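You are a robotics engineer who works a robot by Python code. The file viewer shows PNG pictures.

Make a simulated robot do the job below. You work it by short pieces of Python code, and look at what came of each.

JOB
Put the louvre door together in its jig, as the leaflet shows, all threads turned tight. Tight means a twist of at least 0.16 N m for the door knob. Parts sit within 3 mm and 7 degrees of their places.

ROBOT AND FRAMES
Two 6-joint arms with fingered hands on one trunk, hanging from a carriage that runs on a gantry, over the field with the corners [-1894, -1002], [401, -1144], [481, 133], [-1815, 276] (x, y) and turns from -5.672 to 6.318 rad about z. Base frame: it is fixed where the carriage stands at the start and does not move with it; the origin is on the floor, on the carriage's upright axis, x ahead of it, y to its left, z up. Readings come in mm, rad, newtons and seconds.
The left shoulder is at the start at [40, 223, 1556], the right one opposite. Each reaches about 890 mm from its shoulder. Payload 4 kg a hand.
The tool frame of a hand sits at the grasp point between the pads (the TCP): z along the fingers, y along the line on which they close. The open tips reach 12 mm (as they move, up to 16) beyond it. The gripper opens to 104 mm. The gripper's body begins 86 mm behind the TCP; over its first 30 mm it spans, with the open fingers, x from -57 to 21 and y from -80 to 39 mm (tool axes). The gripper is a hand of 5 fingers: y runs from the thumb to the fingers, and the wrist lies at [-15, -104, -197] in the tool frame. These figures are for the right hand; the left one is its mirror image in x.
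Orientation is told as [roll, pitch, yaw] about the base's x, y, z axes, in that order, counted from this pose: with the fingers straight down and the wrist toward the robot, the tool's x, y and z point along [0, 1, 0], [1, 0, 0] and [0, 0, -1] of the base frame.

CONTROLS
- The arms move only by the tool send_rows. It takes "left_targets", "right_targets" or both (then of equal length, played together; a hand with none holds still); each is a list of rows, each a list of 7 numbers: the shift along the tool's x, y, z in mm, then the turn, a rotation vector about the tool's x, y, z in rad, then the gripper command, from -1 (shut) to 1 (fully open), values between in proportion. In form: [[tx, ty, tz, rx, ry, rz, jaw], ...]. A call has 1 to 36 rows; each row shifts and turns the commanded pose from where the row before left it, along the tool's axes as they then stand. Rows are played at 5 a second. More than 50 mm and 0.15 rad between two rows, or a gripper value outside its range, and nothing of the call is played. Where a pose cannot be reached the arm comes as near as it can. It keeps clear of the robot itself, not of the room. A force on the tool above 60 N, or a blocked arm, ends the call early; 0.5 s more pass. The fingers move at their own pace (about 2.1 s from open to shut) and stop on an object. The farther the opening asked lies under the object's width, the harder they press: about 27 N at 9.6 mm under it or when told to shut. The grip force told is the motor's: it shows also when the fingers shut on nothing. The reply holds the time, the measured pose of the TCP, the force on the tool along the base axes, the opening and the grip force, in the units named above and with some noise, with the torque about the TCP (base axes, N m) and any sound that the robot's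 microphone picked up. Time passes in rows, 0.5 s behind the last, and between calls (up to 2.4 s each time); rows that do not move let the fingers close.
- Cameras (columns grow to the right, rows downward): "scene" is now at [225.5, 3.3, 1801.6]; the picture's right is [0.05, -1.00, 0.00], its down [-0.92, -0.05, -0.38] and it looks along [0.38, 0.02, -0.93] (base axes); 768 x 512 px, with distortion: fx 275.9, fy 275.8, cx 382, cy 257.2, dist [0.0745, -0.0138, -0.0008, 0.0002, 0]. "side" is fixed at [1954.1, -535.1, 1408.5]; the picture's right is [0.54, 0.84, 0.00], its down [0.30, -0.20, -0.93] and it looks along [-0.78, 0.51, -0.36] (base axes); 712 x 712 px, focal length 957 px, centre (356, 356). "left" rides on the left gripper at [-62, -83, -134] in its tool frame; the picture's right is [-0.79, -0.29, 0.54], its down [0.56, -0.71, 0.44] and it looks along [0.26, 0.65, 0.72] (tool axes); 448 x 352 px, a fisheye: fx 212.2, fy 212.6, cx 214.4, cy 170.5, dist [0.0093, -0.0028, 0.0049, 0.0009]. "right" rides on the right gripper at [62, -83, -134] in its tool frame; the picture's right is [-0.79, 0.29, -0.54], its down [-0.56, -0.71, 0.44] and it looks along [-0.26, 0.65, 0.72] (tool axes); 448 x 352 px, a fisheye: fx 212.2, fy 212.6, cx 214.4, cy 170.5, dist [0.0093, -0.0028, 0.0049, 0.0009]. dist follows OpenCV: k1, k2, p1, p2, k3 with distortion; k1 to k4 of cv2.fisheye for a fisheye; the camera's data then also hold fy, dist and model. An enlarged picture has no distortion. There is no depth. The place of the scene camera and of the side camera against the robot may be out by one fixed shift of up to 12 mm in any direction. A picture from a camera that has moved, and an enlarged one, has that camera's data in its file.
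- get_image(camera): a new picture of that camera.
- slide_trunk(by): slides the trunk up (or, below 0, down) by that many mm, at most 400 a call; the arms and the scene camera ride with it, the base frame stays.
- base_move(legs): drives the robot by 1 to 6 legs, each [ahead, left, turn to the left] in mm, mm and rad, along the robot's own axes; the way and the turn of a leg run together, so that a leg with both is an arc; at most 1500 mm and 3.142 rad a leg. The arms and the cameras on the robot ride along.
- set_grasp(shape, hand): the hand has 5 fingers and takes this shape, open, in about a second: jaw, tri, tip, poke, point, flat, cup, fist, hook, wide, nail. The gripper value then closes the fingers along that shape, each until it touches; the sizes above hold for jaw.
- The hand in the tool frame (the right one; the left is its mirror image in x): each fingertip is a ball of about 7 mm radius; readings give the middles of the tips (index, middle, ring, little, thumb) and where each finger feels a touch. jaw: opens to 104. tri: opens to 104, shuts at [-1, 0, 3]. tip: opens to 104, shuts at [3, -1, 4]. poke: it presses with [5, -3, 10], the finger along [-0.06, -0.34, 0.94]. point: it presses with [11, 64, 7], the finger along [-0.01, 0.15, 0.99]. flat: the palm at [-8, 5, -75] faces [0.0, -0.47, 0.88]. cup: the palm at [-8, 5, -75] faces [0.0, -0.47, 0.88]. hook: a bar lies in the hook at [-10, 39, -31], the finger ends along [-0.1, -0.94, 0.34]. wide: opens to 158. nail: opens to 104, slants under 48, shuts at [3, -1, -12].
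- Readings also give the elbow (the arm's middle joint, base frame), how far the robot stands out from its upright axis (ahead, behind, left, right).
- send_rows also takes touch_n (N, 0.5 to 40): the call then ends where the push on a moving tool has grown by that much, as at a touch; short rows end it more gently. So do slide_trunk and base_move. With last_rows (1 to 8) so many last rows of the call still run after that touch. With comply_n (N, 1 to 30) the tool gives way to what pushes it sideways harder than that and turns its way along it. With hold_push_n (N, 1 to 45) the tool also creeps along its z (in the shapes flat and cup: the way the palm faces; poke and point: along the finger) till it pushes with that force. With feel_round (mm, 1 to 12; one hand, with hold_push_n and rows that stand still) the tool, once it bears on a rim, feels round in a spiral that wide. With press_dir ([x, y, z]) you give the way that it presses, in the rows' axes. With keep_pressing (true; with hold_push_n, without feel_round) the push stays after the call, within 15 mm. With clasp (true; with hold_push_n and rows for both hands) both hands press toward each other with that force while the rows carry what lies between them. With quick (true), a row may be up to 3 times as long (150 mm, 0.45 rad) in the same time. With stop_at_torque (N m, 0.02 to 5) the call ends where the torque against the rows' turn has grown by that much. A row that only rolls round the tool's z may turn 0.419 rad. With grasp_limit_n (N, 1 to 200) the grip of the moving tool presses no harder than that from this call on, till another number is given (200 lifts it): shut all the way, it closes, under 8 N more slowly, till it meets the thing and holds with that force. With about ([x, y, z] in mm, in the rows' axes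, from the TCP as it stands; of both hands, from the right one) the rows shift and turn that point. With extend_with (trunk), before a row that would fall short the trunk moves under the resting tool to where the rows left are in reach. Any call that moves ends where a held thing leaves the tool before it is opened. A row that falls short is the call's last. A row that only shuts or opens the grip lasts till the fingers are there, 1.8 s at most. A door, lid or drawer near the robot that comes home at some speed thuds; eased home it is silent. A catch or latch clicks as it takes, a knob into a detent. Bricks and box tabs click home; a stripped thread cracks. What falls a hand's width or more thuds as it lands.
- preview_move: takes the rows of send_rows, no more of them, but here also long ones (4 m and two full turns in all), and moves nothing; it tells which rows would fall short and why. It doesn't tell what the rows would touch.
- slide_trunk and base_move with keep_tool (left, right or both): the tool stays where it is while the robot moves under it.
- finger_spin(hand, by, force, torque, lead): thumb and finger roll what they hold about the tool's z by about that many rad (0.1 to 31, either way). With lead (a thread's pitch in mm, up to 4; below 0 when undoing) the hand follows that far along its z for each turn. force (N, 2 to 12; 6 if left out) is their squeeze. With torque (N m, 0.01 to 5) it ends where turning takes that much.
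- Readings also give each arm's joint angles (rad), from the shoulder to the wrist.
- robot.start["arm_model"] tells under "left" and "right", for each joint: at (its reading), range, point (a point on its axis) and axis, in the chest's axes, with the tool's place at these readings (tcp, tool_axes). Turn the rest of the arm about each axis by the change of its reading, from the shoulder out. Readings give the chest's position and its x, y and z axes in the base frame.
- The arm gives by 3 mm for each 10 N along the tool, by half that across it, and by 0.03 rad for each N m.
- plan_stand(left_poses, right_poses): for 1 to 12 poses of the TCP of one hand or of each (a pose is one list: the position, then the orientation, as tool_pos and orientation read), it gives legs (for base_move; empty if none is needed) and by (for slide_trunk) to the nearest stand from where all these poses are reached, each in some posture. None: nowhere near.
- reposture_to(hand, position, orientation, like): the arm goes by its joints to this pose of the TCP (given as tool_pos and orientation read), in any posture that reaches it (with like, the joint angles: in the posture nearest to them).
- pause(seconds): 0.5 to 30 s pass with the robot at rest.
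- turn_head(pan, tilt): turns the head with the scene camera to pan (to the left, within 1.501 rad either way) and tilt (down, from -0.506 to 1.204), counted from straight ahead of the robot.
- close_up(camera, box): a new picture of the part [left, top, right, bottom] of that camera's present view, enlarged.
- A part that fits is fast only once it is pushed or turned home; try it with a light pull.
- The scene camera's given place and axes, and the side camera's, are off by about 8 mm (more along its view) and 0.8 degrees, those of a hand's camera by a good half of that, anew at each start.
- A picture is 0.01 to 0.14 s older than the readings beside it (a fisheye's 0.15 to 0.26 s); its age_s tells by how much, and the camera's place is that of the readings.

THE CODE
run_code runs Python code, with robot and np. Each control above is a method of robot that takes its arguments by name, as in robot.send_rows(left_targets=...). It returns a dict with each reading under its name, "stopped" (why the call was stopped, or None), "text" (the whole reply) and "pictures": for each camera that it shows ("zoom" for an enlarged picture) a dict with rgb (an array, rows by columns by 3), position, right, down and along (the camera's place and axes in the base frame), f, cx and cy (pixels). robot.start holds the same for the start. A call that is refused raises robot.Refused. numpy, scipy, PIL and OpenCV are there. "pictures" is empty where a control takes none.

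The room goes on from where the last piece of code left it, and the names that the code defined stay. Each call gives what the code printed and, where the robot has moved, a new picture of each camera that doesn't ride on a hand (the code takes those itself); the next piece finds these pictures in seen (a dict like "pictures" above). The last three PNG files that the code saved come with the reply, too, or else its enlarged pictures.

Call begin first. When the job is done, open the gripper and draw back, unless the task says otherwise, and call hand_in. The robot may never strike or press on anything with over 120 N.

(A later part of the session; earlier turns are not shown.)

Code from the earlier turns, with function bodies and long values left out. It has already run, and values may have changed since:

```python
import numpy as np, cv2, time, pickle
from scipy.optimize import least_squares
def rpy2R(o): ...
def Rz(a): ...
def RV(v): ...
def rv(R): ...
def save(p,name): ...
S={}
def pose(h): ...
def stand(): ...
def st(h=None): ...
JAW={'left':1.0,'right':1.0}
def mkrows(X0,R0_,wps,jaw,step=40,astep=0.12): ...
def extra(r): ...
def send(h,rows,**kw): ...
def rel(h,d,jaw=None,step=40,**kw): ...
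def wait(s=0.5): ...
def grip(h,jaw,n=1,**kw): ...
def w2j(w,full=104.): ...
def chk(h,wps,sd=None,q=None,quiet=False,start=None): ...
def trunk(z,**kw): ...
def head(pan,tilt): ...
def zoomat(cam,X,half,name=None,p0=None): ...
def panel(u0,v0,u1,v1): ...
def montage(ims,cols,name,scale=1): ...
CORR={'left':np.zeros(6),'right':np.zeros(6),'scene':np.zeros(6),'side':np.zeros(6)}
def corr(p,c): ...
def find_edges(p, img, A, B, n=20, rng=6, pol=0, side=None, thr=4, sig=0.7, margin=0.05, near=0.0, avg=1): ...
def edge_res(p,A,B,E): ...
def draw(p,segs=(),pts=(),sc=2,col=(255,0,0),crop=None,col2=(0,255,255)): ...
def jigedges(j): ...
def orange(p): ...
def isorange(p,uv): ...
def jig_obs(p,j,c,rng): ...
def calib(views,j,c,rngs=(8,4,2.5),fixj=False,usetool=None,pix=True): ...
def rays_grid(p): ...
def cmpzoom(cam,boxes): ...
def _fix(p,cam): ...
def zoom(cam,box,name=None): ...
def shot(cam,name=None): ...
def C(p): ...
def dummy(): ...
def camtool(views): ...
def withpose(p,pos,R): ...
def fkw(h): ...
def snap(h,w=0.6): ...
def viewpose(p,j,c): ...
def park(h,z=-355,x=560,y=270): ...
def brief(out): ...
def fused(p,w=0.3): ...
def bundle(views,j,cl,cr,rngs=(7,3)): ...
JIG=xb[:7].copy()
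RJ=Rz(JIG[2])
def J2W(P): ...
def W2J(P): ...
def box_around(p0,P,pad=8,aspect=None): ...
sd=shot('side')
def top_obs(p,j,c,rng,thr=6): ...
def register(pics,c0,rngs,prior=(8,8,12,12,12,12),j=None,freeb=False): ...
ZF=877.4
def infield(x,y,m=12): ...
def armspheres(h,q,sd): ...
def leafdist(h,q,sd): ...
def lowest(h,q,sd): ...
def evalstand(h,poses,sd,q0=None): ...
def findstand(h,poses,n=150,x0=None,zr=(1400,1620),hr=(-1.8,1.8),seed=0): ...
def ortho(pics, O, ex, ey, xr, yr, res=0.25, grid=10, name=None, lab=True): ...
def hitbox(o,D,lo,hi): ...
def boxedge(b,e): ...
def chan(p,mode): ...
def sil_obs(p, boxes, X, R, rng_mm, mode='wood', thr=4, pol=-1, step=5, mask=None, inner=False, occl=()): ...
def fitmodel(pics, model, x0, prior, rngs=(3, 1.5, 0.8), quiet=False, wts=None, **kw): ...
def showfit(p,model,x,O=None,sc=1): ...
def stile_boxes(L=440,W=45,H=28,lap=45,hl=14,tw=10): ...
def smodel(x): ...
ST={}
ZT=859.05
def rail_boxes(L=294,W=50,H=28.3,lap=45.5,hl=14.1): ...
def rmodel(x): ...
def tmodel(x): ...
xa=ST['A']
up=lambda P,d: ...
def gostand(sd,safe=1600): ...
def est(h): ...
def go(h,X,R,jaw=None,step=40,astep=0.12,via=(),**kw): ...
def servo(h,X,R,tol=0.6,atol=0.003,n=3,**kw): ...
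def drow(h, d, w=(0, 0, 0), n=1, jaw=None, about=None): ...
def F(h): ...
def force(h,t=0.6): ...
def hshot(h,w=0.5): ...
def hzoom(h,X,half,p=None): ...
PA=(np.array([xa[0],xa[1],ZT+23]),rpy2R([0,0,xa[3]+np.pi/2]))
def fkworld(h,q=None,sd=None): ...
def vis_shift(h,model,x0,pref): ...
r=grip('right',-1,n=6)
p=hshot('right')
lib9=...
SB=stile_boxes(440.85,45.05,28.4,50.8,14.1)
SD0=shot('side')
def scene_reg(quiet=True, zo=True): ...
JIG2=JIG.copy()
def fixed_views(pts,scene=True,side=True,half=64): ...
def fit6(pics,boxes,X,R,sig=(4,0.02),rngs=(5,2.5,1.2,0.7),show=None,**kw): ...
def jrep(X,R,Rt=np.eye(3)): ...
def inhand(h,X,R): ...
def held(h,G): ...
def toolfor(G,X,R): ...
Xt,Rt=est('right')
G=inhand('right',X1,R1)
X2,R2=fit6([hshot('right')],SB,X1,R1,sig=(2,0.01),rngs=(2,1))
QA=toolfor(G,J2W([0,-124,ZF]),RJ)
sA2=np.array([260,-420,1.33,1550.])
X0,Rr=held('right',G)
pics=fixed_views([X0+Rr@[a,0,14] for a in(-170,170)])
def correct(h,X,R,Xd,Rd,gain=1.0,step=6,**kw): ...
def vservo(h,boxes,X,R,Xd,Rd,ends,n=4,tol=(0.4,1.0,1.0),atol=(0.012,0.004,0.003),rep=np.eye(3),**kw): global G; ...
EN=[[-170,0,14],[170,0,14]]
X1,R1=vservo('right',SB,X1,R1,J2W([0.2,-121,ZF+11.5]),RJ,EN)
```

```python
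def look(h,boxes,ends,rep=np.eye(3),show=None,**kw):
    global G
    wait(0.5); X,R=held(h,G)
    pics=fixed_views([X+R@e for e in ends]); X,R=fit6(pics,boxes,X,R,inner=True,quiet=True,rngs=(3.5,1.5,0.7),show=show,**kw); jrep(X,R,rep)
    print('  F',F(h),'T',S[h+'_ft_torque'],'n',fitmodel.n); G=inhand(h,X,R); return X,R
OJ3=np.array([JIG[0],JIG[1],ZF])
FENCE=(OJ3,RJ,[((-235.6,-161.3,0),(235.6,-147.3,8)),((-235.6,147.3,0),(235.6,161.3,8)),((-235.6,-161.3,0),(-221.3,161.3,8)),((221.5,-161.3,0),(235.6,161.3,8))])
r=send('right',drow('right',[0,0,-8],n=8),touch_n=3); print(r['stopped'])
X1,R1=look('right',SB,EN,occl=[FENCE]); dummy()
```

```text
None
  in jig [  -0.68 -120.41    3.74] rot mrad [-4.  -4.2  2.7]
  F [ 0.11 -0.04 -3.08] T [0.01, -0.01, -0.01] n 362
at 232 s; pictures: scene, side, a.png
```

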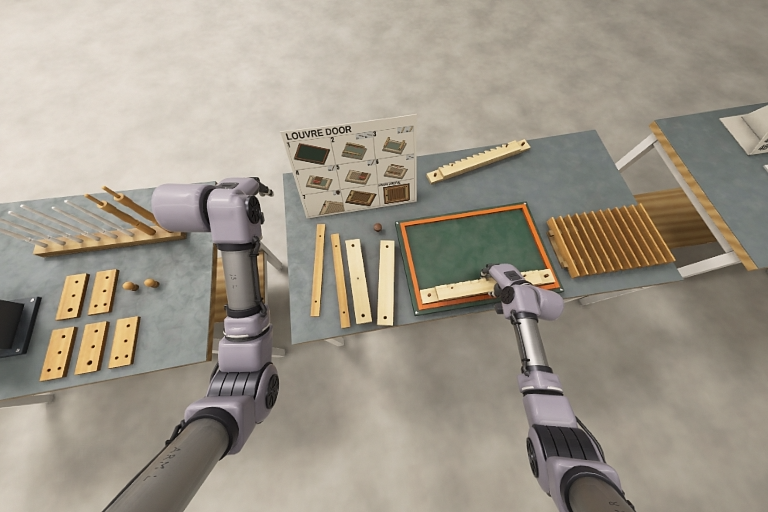

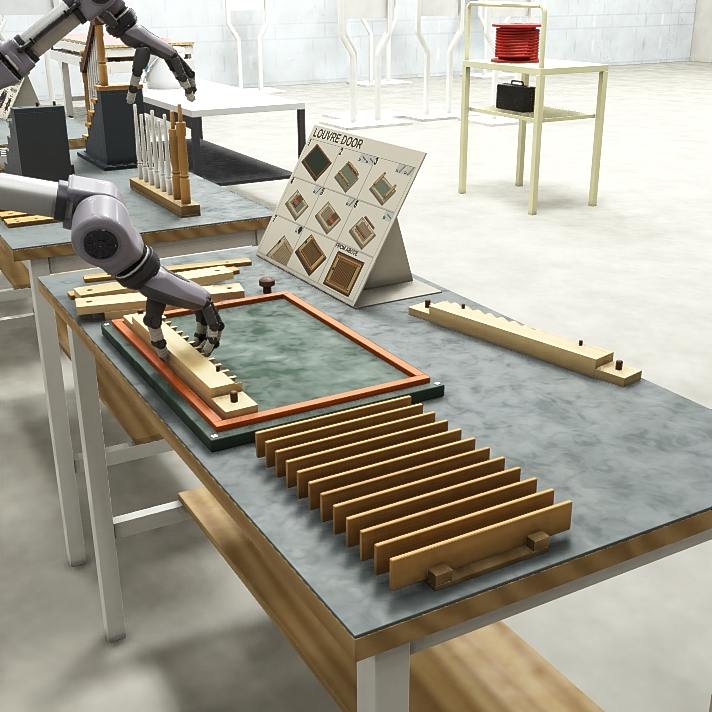

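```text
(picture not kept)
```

```python
correct('right',X1,R1,J2W([0.0,-124.3,ZF+2]),R1,step=1.5,touch_n=4)
X1,R1=look('right',SB,EN,occl=[FENCE])
r=send('right',drow('right',[0,0,-4],n=5),touch_n=3.5); print(r['stopped'])
X1,R1=look('right',SB,EN,occl=[FENCE]); dummy()
```

```text
in jig [  -0.41 -123.73    2.21] rot mrad [-1.1 -0.9 -0.8]
  F [-0.62  0.73 -3.02] T [0.03, 0.0, -0.05] n 244
None
  in jig [  -0.45 -123.77   -0.96] rot mrad [-8.7 -1.3 -0.8]
  F [-2.23  0.33 -0.66] T [0.02, 0.02, -0.01] n 242
at 235 s; pictures: scene, side, a.png
```

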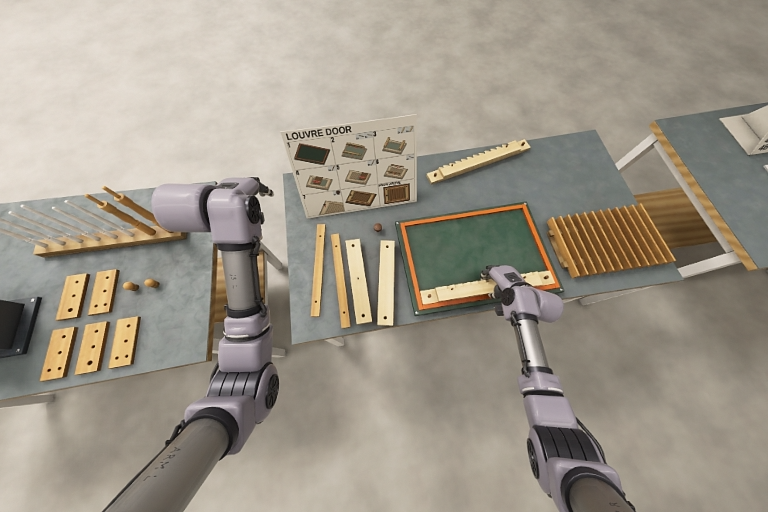

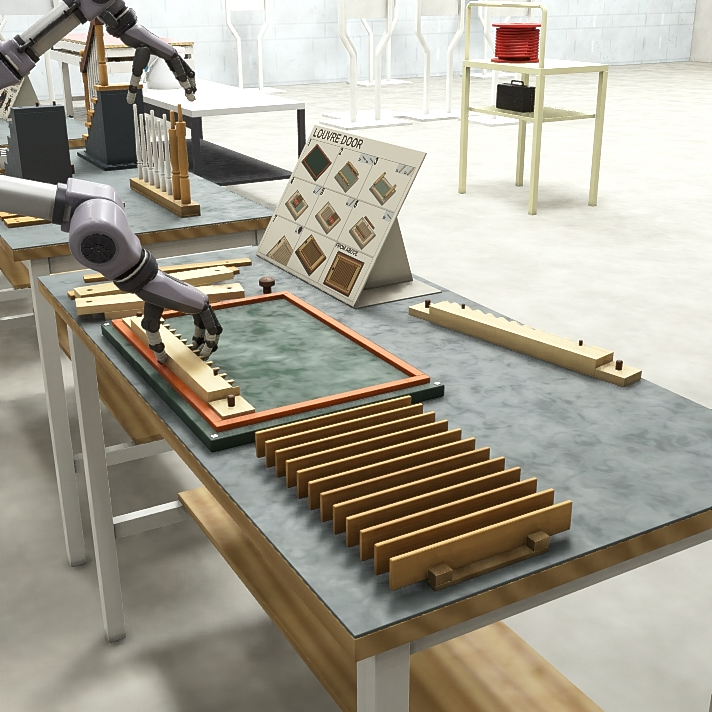

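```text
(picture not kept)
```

```python
grip('right',w2j(50),n=3); grip('right',w2j(72),n=3); print(S['right_width'],force('right'))
send('right',drow('right',[0,0,50],n=5),touch_n=4)
park('right')
def meas(boxes,X,R,ends,rep=np.eye(3),show=None,sig=(3,0.02),**kw):
    pics=fixed_views([X+R@e for e in ends]); X,R=fit6(pics,boxes,X,R,inner=True,quiet=True,rngs=(2.5,1.2,0.7),show=show,sig=sig,**kw); jrep(X,R,rep); return X,R
XA,RA=meas(SB,X1,R1,EN,occl=[FENCE],show=(1,2))
xb_=ST['B']
for hnd in('left','right'):
  for sg in(1,-1):
    PB=(np.array([xb_[0],xb_[1],ZT+23]),rpy2R([0,0,xb_[3]+sg*np.pi/2])); QB=(J2W([0,124,ZF+23]),rpy2R([0,0,JIG[2]-sg*np.pi/2]))
    print(hnd,sg); findstand(hnd,[PB,up(PB,100)],n=90,zr=(1480,1620)); findstand(hnd,[QB,up(QB,100)],n=90,zr=(1480,1620))
```

```text
69.8 (array([-0.13, -0.29, -0.06]), array([0.01, 0.02, 0.02]))
  in jig [  -0.56 -123.8    -0.9 ] rot mrad [-7.5 -1.2 -0.8]
left 1
stand [ 432.12  -25.87   -0.54 1580.15] score 0.60
    [-0.19  0.52  0.    0.87  0.02 -1.1   2.24]
    [-0.51  0.74  0.    1.45  0.27 -1.4   2.38]
stand [ 189.92   20.11   -0.68 1617.02] score 0.28
    [ 0.21  0.56  0.    0.53  1.47 -1.06 -1.99]
    [-0.22  0.77  0.    1.35  1.52 -1.   -1.45]
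left -1
stand [ 407.72   96.99   -0.61 1576.61] score 0.18
    [-0.1   0.75  0.    0.6   1.88 -1.06 -2.1 ]
    [-0.65  1.09  0.    1.29  2.24 -0.76 -1.82]
stand [ 110.25   82.58   -1.16 1613.25] score 0.40
    [ 0.01  0.47  0.    0.65  0.12 -1.23  2.45]
    [-0.34  0.67  0.    1.35  0.37 -1.6   2.6 ]
right 1
stand [ 463.89   67.17    1.55 1480.  ] score 0.51
    [-0.23  0.46  0.    1.61  0.59 -0.74 -0.22]
    [-0.34  0.66  0.    1.94  0.58 -0.88  0.06]
stand [ 168.08  138.17    0.81 1550.61] score 0.09
    [ 0.6   0.01  0.    0.34 -0.4  -1.47  2.58]
    [ 0.39  0.02  0.    1.04 -0.41 -1.92  2.38]
right -1
stand [ 467.22  120.83    1.14 1480.  ] score -1.00
stand [ 209.99  -21.17    1.21 1502.85] score 0.54
    [-0.23  0.5   0.    1.6   0.75 -0.75 -0.41]
    [-0.36  0.72  0.    1.93  0.73 -0.84 -0.09]
at 243 s; pictures: scene, side, a.png
```

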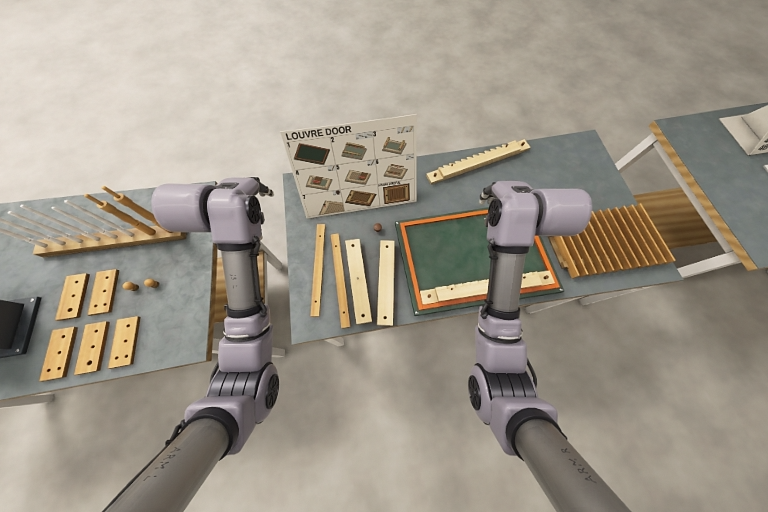

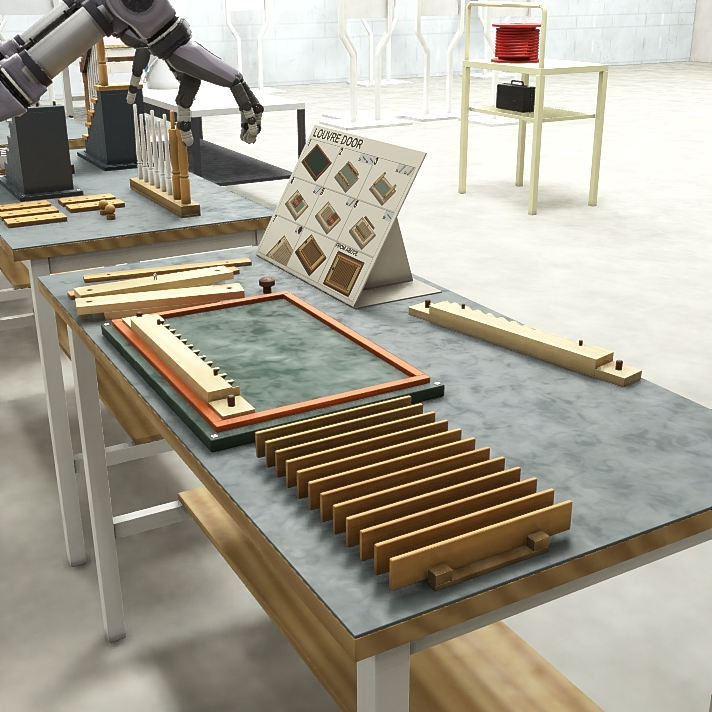

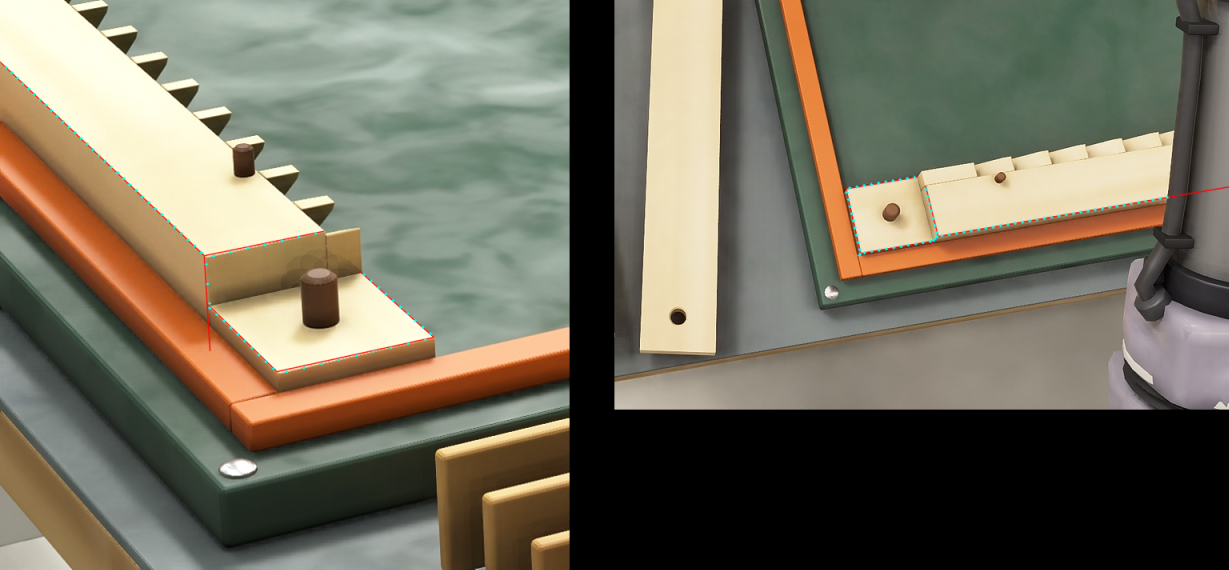

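```python
PB=(np.array([xb_[0],xb_[1],ZT+23]),rpy2R([0,0,xb_[3]+np.pi/2])); QB=(J2W([0,124,ZF+23]),rpy2R([0,0,JIG[2]-np.pi/2]))
mid=[(np.array([880,400,990.]),rpy2R([0,0,1.2])),(np.array([870,320,990.]),rpy2R([0,0,0.5])),(np.array([860,260,990.]),rpy2R([0,0,-0.2])),(np.array([830,220,990.]),rpy2R([0,0,-0.9]))]
seq=[up(PB,100),PB,up(PB,100)]+mid+[up(QB,80),QB]
best=None
for x0 in ([330,0,-0.6,1580],[400,-100,-0.3,1560]):
    s_=findstand('left',seq,n=110,x0=x0,zr=(1480,1620))
dummy()
```

```text
stand [ 316.67  130.18   -0.82 1539.86] score 0.29
    [-0.51  0.86  0.    1.57  0.52 -1.61  2.63]
    [-0.21  0.58  0.    1.06  0.21 -1.4   2.42]
    [-0.51  0.86  0.    1.57  0.52 -1.61  2.63]
    [-0.58  0.76  0.    1.74  0.17 -1.52  2.29]
    [-0.62  0.62  0.    1.84 -0.16 -1.21  1.76]
    [-0.68  0.64  0.    1.86 -0.14 -0.78  1.22]
    [-0.72  0.74  0.    1.92  0.37 -0.5   0.35]
    [-0.74  0.77  0.    2.05  1.03 -0.67 -0.74]
    [-0.56  0.54  0.    1.76  1.1  -0.75 -1.07]
stand [ 298.97  132.22   -0.81 1534.11] score 0.30
    [-0.44  0.86  0.    1.52  0.5  -1.63  2.57]
    [-0.15  0.59  0.    1.    0.2  -1.4   2.38]
    [-0.44  0.86  0.    1.52  0.5  -1.63  2.57]
    [-0.52  0.77  0.    1.71  0.18 -1.53  2.25]
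    [-0.58  0.64  0.    1.82 -0.12 -1.22  1.73]
    [-0.64  0.67  0.    1.85 -0.08 -0.79  1.19]
    [-0.68  0.78  0.    1.91  0.43 -0.52  0.32]
    [-0.7   0.8   0.    2.03  1.08 -0.68 -0.75]
    [-0.52  0.57  0.    1.75  1.13 -0.77 -1.06]
at 243 s; pictures: a.png
```

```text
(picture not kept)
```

```python
def preview(h,wps,start=None):
    X0,R0_=pose(h); rows=mkrows(X0,R0_,wps,JAW[h],1000,1.0)
    r=robot.preview_move(**{h+'_targets':rows}); print('  preview:',r['text'][:500]); return r
sB=np.array([300,125,-0.78,1560.])
gostand(sB)
pre=[(np.array([860,100,1100.]),rpy2R([0,0,-0.4])),(np.array([870,300,1050.]),rpy2R([0,0,0.6])),(np.array([880,400,1000.]),rpy2R([0,0,1.2])),up(PB,60)]
ok,out=chk('left',pre+seq[1:]); print([round(leafdist('left',o[0],stand())) for o in out])
preview('left',pre+seq[1:]); dummy()
```

```text
trunk >  [ 262.1   -423.       1.338 1599.3  ] 
  drive >  [ 303.2    127.1     -0.791 1598.5  ] 
  trunk >  [ 304.2    126.8     -0.791 1559.9  ] 
  q [-0.22  0.3   0.    2.05 -0.02 -1.25  0.55] err 0.0 marg 0.44 dq 0.10 elbow [ 535.  356. 1233.]
  q [-0.51  0.62  0.    1.92 -0.11 -1.42  1.72] err 0.0 marg 0.47 dq 0.14 elbow [ 555.  474. 1300.]
  q [-0.46  0.7   0.    1.65  0.11 -1.51  2.18] err 0.0 marg 0.50 dq 0.09 elbow [ 584.  475. 1310.]
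  q [-0.24  0.65  0.    1.21  0.26 -1.51  2.41] err 0.0 marg 0.48 dq 0.11 elbow [ 614.  426. 1286.]
  q [-0.04  0.53  0.    0.82  0.11 -1.29  2.34] err 0.0 marg 0.59 dq 0.22 elbow [ 627.  365. 1262.]
  q [-0.35  0.75  0.    1.41  0.38 -1.61  2.48] err 0.0 marg 0.40 dq 0.24 elbow [ 618.  461. 1313.]
  q [-0.44  0.67  0.    1.61  0.08 -1.48  2.16] err 0.0 marg 0.42 dq 0.07 elbow [ 580.  468. 1303.]
  q [-0.52  0.56  0.    1.72 -0.19 -1.15  1.66] err 0.0 marg 0.57 dq 0.09 elbow [ 537.  467. 1291.]
  q [-0.58  0.58  0.    1.76 -0.1  -0.74  1.08] err 0.0 marg 0.58 dq 0.10 elbow [ 531.  481. 1301.]
  q [-0.6   0.68  0.    1.84  0.5  -0.54  0.13] err 0.0 marg 0.54 dq 0.19 elbow [ 554.  497. 1322.]
  q [-0.63  0.7   0.    1.95  1.09 -0.76 -0.88] err 0.0 marg 0.51 dq 0.16 elbow [ 556.  503. 1328.]
  q [-0.46  0.51  0.    1.64  1.14 -0.8  -1.17] err 0.0 marg 0.61 dq 0.16 elbow [ 534.  449. 1277.]
[87, 86, 96, 84, 98, 101, 90, 78, 87, 94, 93, 63]
  preview: every row is in reach
left fingertips at the last pose, as now bent (base frame): [[719.0, 140.0, 897.0], [740.0, 138.0, 896.0], [761.0, 137.0, 900.0], [785.0, 139.0, 918.0], [737.0, 256.0, 898.0]]
at 254 s; pictures: scene, side, a.png
```

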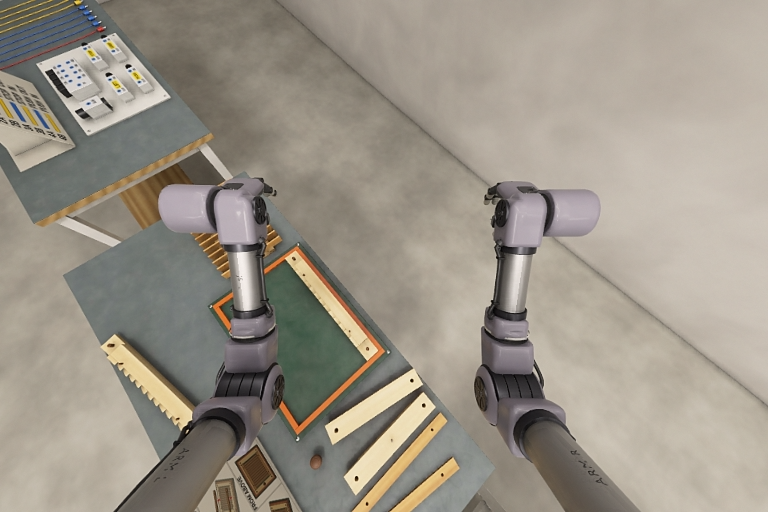

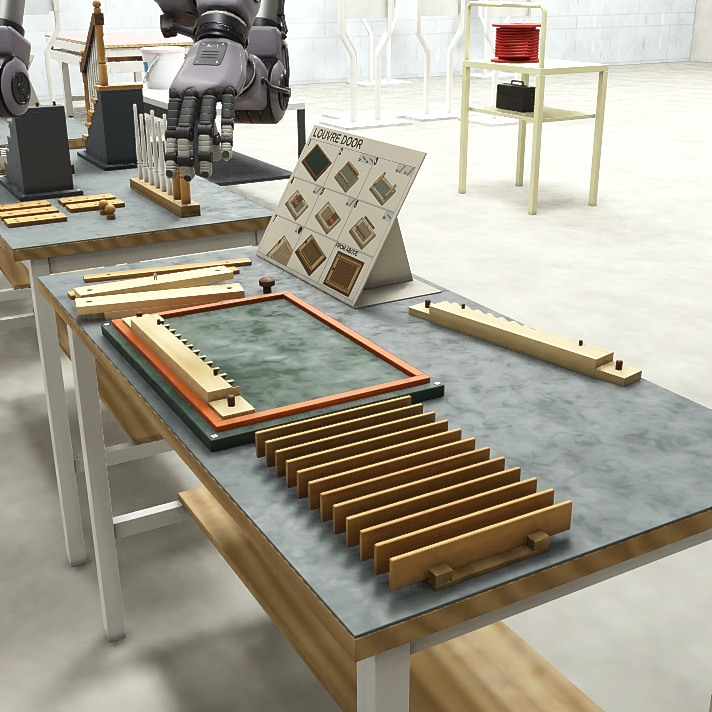

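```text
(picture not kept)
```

```python
PB=(PB[0]+PB[1]@[0,-1,0],PB[1])
go('left',*up(PB,45),via=pre[:3],jaw=w2j(72)); wait(); print(est('left')[0]-PB[0])
r=go('left',*PB,step=10,touch_n=5); wait(); print(est('left')[0]-PB[0])
if not r['stopped']:
    grip('left',w2j(52),n=2); r=grip('left',-1,n=6); print(extra(r)); st('left')
    send('left',drow('left',[0,0,25],n=5)); print(force('left')); st('left')
    Xt,Rt=est('left'); X0=np.array([xb_[0],xb_[1],Xt[2]-23]); Rr=Rz(xb_[3])
    SBm=[((b[0][0],b[0][1],b[0][2]),b[1],b[2]) for b in SB]
    pics=fixed_views([X0+Rr@[a,0,14] for a in(-150,150)])
    X1,R1=fit6(pics,SB,X0,Rr,inner=True,show=(0,1),sig=(4,0.04),rngs=(7,4,2,1)); G=inhand('left',X1,R1); print(G)
```

```text
[-0.64   1.655 45.97 ]
[-0.388 -0.927 -2.122]
left_mean force: [0.21, -0.1, 0.43] | left_touch: [[-6.2, 21.4, 4.5], [9.8, 21.6, 4.7], [27.9, 22.2, 0.8], [48.1, 22.6, -8.1], [-0.1, -23.7, 3.3]] | right_mean force: [0.01, -0.05, 0.0] | left joints allow a turn about the tool's z of: [1.571, -0.349]
left pos [884.9, 453.9, 880.4] ori [0.0, -0.009, 1.724] F [1.5, 0.3, 0.5] T [0.04, 0.01, -0.12] w 35.5 g 26.7 q [-0.02  0.52  0.    0.8   0.09 -1.29  2.34]
(array([-0.49, -0.3 , -3.28]), array([ 0.01, -0.04,  0.  ]))
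left pos [881.6, 453.2, 905.7] ori [0.001, -0.008, 1.725] F [0.3, -0.2, -2.8] T [0.01, -0.04, 0.0] w 34.3 g 27.2 q [-0.12  0.56  0.    1.    0.15 -1.41  2.37]
fit [-2.7781, -1.3473, 0.3731, -0.0391, 0.0201, 0.0523] n/mad [(102, 0.07), (100, 0.1), (117, 0.07), (34, 0.08)] sd [0.068, 0.052, 0.045, 0.002, 0.0, 0.0]
(array([ 0.785,  0.539, 22.632]), array([[-0.998,  0.052, -0.025],
       [ 0.051,  0.998,  0.044],
       [ 0.027,  0.043, -0.999]]))
at 268 s; pictures: scene, side, a.png
```

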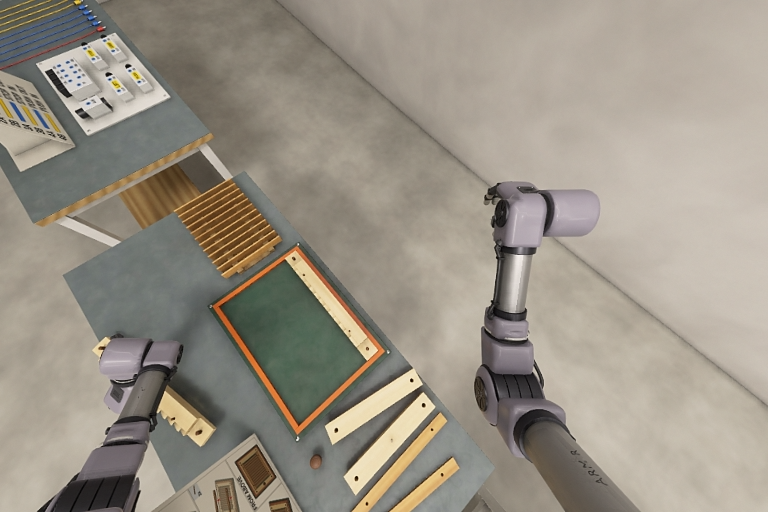

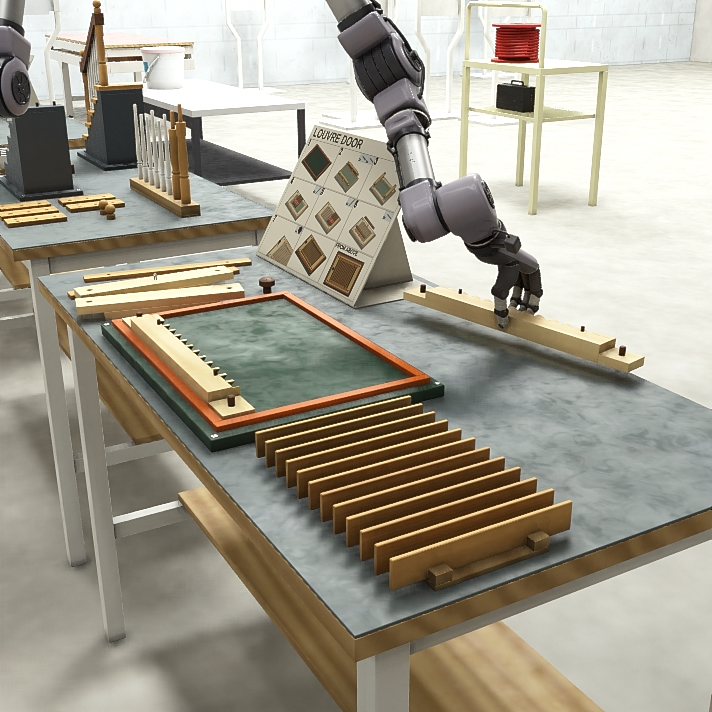

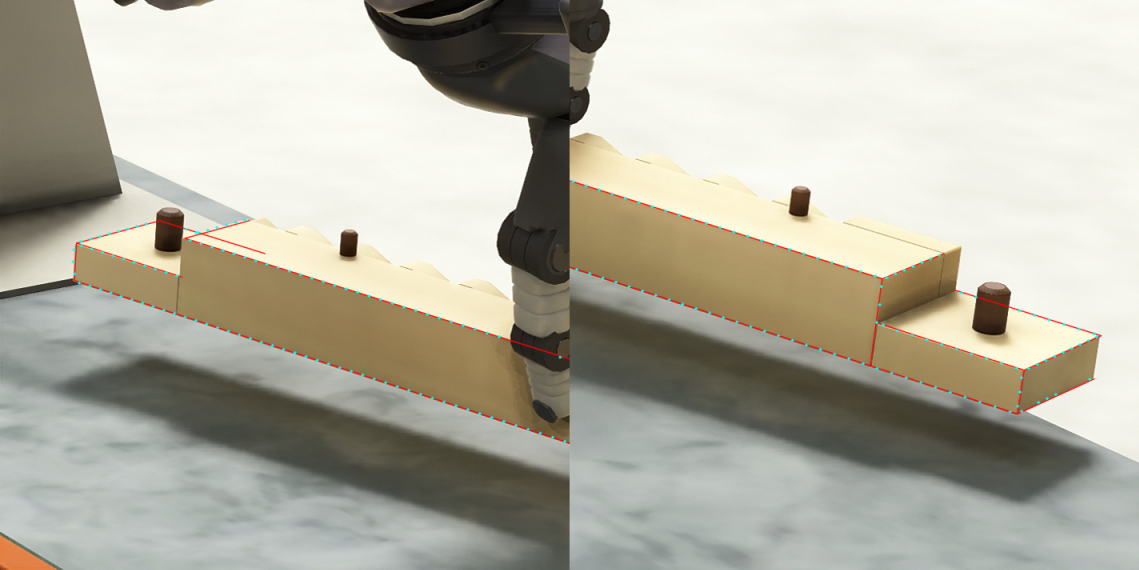

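```python
RB_=RJ@Rz(np.pi)
QB=toolfor(G,J2W([0.2,121,ZF]),RB_)
r=go('left',*up(QB,35),via=[up(PB,100)]+mid+[up(QB,80)],step=20,astep=0.07); st('left')
X1,R1=look('left',SB,EN,rep=Rz(np.pi),sig=(5,0.04),show=(0,1,2,3))
```

```text
left pos [737.5, 195.4, 935.2] ori [-0.03, -0.049, -1.686] F [0.4, 0.6, -3.2] T [-0.04, -0.02, -0.02] w 33.7 g 27.3 q [-0.49  0.6   0.    1.74  1.25 -0.84 -1.17]
  in jig [  0.48 122.09  35.02] rot mrad [ 7.4 10.7 -1.4]
  F [ 0.28  0.12 -3.3 ] T [0.02, -0.02, -0.01] n 236
at 281 s; pictures: scene, side, a.png
```

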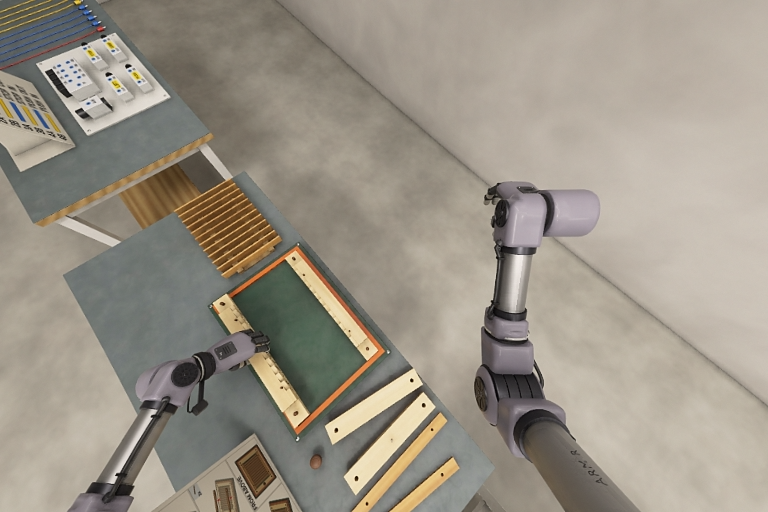

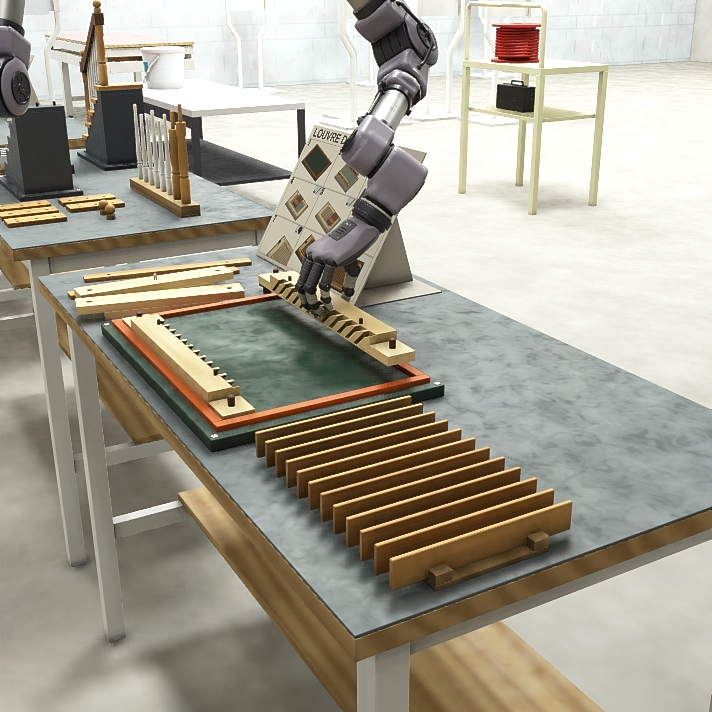

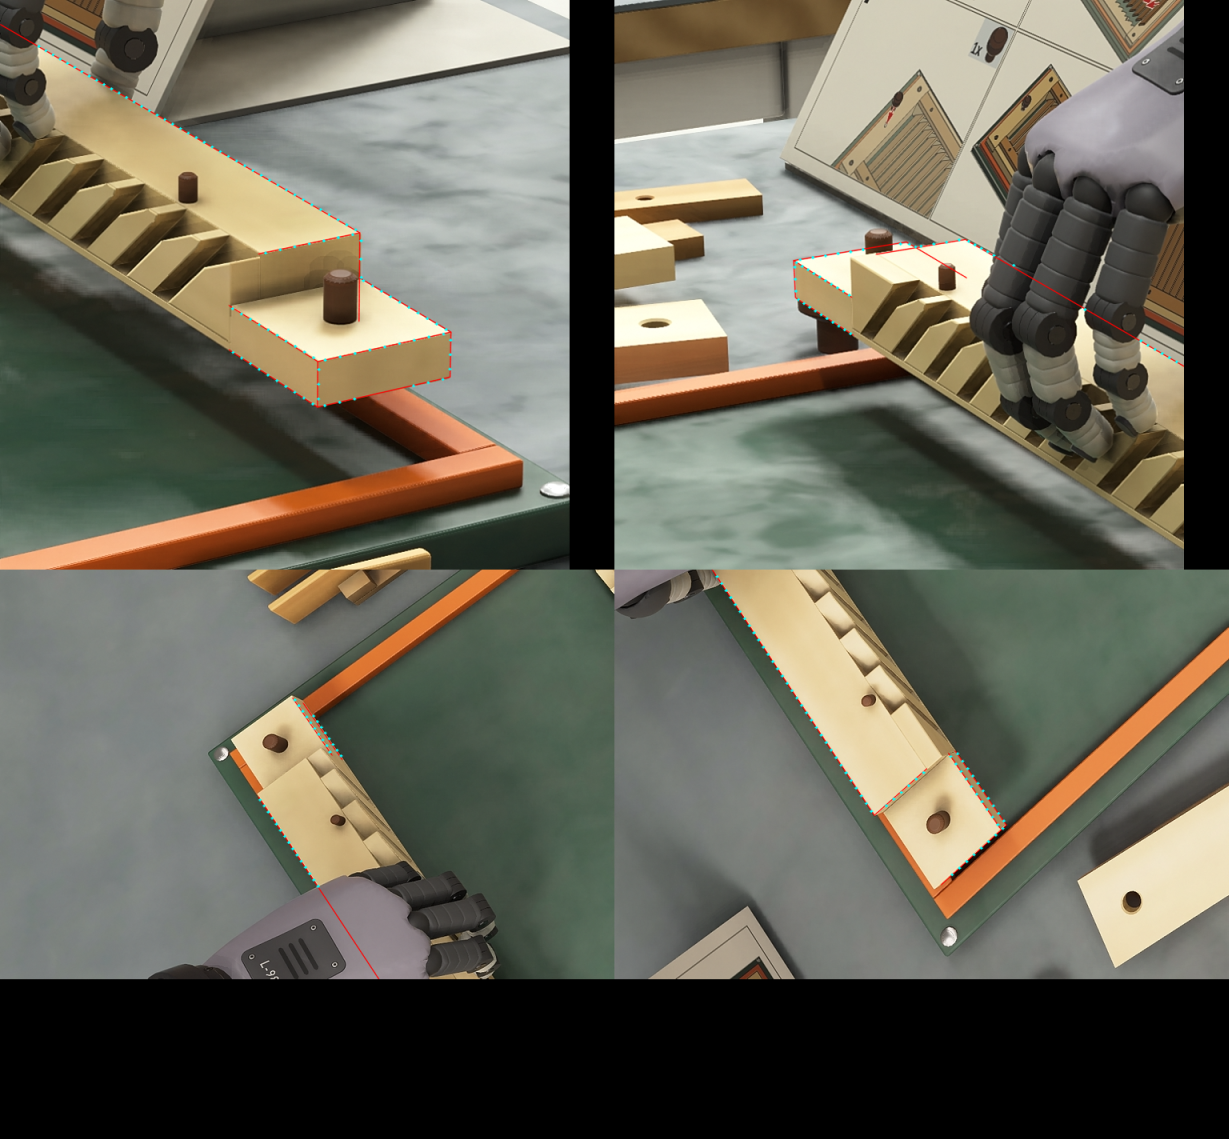

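```python
X1,R1=vservo('left',SB,X1,R1,J2W([0.0,121,ZF+11.5]),RB_,EN,rep=Rz(np.pi),tol=(0.45,1.2,1.2),atol=(0.015,0.006,0.006))
r=send('left',drow('left',[0,0,-8.5],n=8),touch_n=3); print(r['stopped'])
X1,R1=look('left',SB,EN,rep=Rz(np.pi),occl=[FENCE]); dummy()
```

```text
in jig [  0.77 121.86  12.02] rot mrad [ 1.6 -6.9 -2.2]
  in jig [  1.38 120.83  10.92] rot mrad [-2.   6.9 -6.1]
  in jig [ -0.61 121.63  11.24] rot mrad [ 3.2 -6.3  2.7]
  in jig [ -0.46 120.58  11.28] rot mrad [-5.2  1.4  5.7]
None
  in jig [  0.12 120.4    2.79] rot mrad [-5.4  4.1  2.9]
  F [ 0.84  0.09 -3.07] T [0.01, 0.02, -0.01] n 189
at 289 s; pictures: scene, side, a.png
```

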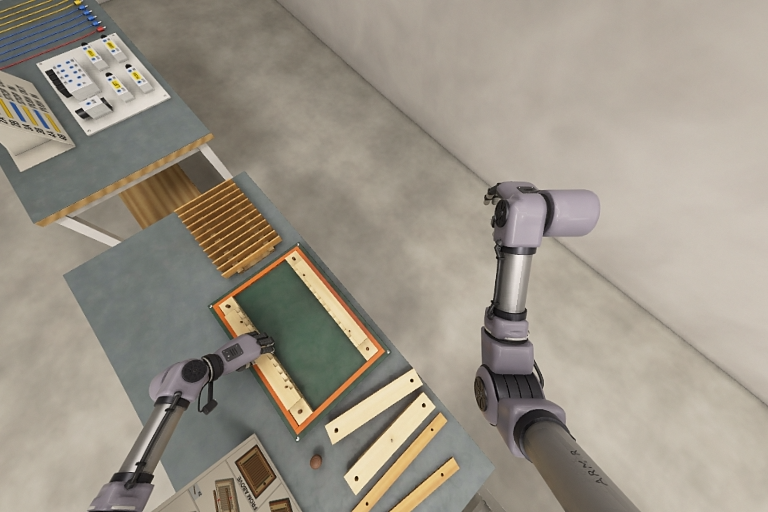

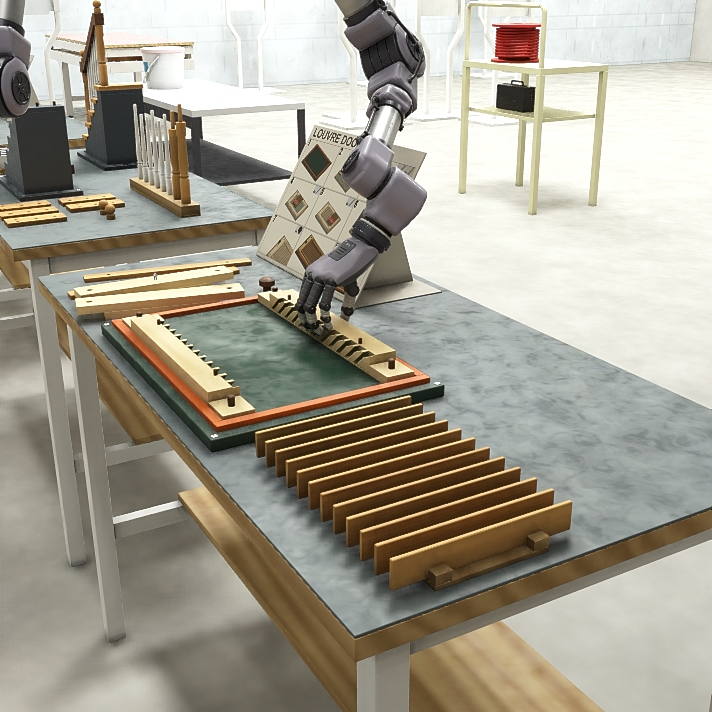

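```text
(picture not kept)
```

```python
correct('left',X1,R1,J2W([-0.2,124.3,ZF+1.5]),R1,step=1.5,touch_n=4)
X1,R1=look('left',SB,EN,rep=Rz(np.pi),occl=[FENCE])
r=send('left',drow('left',[0,0,-3.5],n=5),touch_n=3.5); print(r['stopped'])
X1,R1=look('left',SB,EN,rep=Rz(np.pi),occl=[FENCE]); dummy()
```

```text
in jig [  0.09 124.11   1.96] rot mrad [-8.4  0.9  1.7]
  F [ 2.17 -0.62 -3.03] T [-0.04, -0.01, 0.01] n 165
stopped in row 5 (left hand): the force on the tool changed by as much as was asked; the commanded pose now lies on the row's line, as far along as the tool got
  in jig [  0.19 123.85   0.22] rot mrad [-3.2  0.3  3. ]
  F [ 0.91  0.13 -2.01] T [0.05, 0.0, -0.07] n 163
at 293 s; pictures: scene, side, a.png
```

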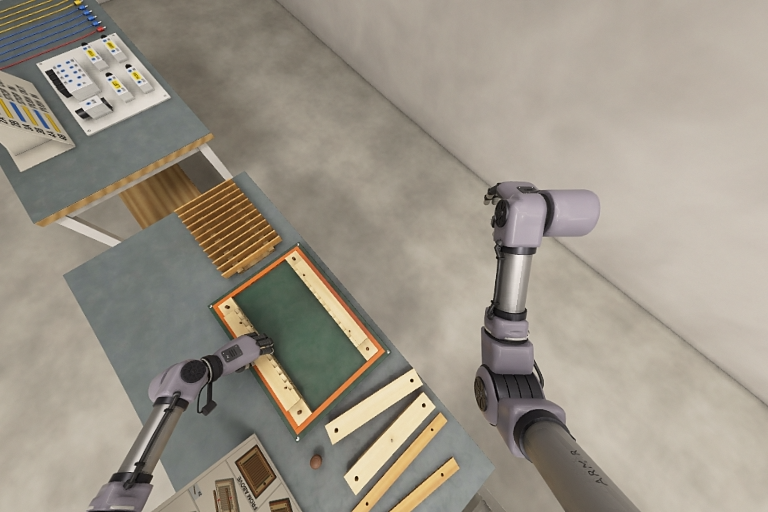

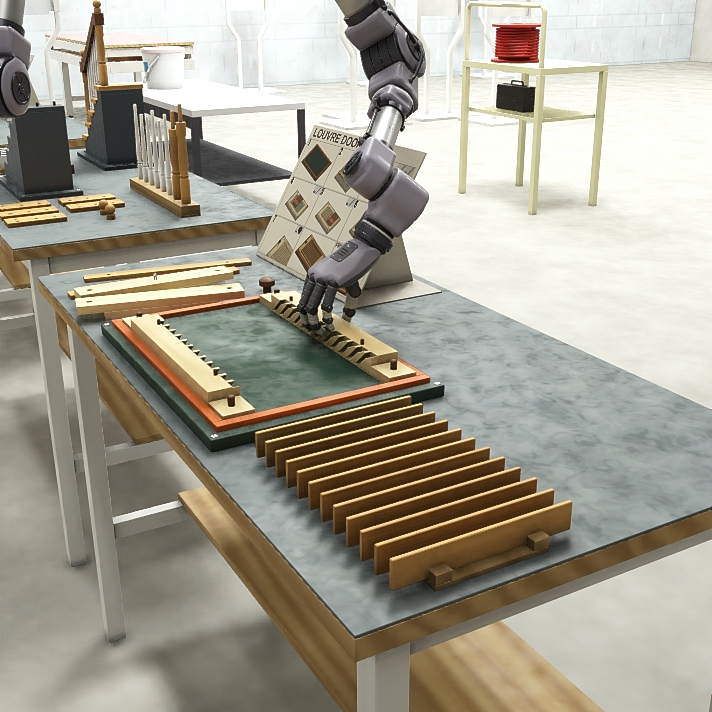

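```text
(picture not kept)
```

```python
grip('left',w2j(50),n=3); grip('left',w2j(72),n=3); print(S['left_width'],force('left'))
send('left',drow('left',[0,0,60],n=6),touch_n=4)
go('left',np.array([830,150,1050.]),rpy2R([0,0,-0.9]))
go('left',np.array([930,150,1150.]),rpy2R([0,0,-0.5]))
wait()
XB,RBw=meas(SB,X1,R1,EN,rep=Rz(np.pi),occl=[FENCE],mode='G')
XA,RA=meas(SB,XA,RA,EN,occl=[FENCE],mode='G')
zz=[C(zoomat('side',J2W([a,101,ZF+14]),59,p0=C(SD0))) for a in(-100,100)]
a=ortho(zz,XB+RBw@[0,22.5,0],-RBw[:,0],[0,0,1],(-180,0),(-5,40),res=0.15,grid=5)
b=ortho(zz,XB+RBw@[0,22.5,0],-RBw[:,0],[0,0,1],(0,180),(-5,40),res=0.15,grid=5)
montage([a,b],1,'a.png')
```

```text
70.0 (array([-0.09,  0.25,  0.07]), array([-0.04, -0.02,  0.01]))
  in jig [  0.16 123.99  -0.08] rot mrad [3.3 0.2 2.6]
  in jig [   0.32 -125.      0.8 ] rot mrad [-5.  -0.6  0.2]
at 303 s; pictures: scene, side, a.png
```

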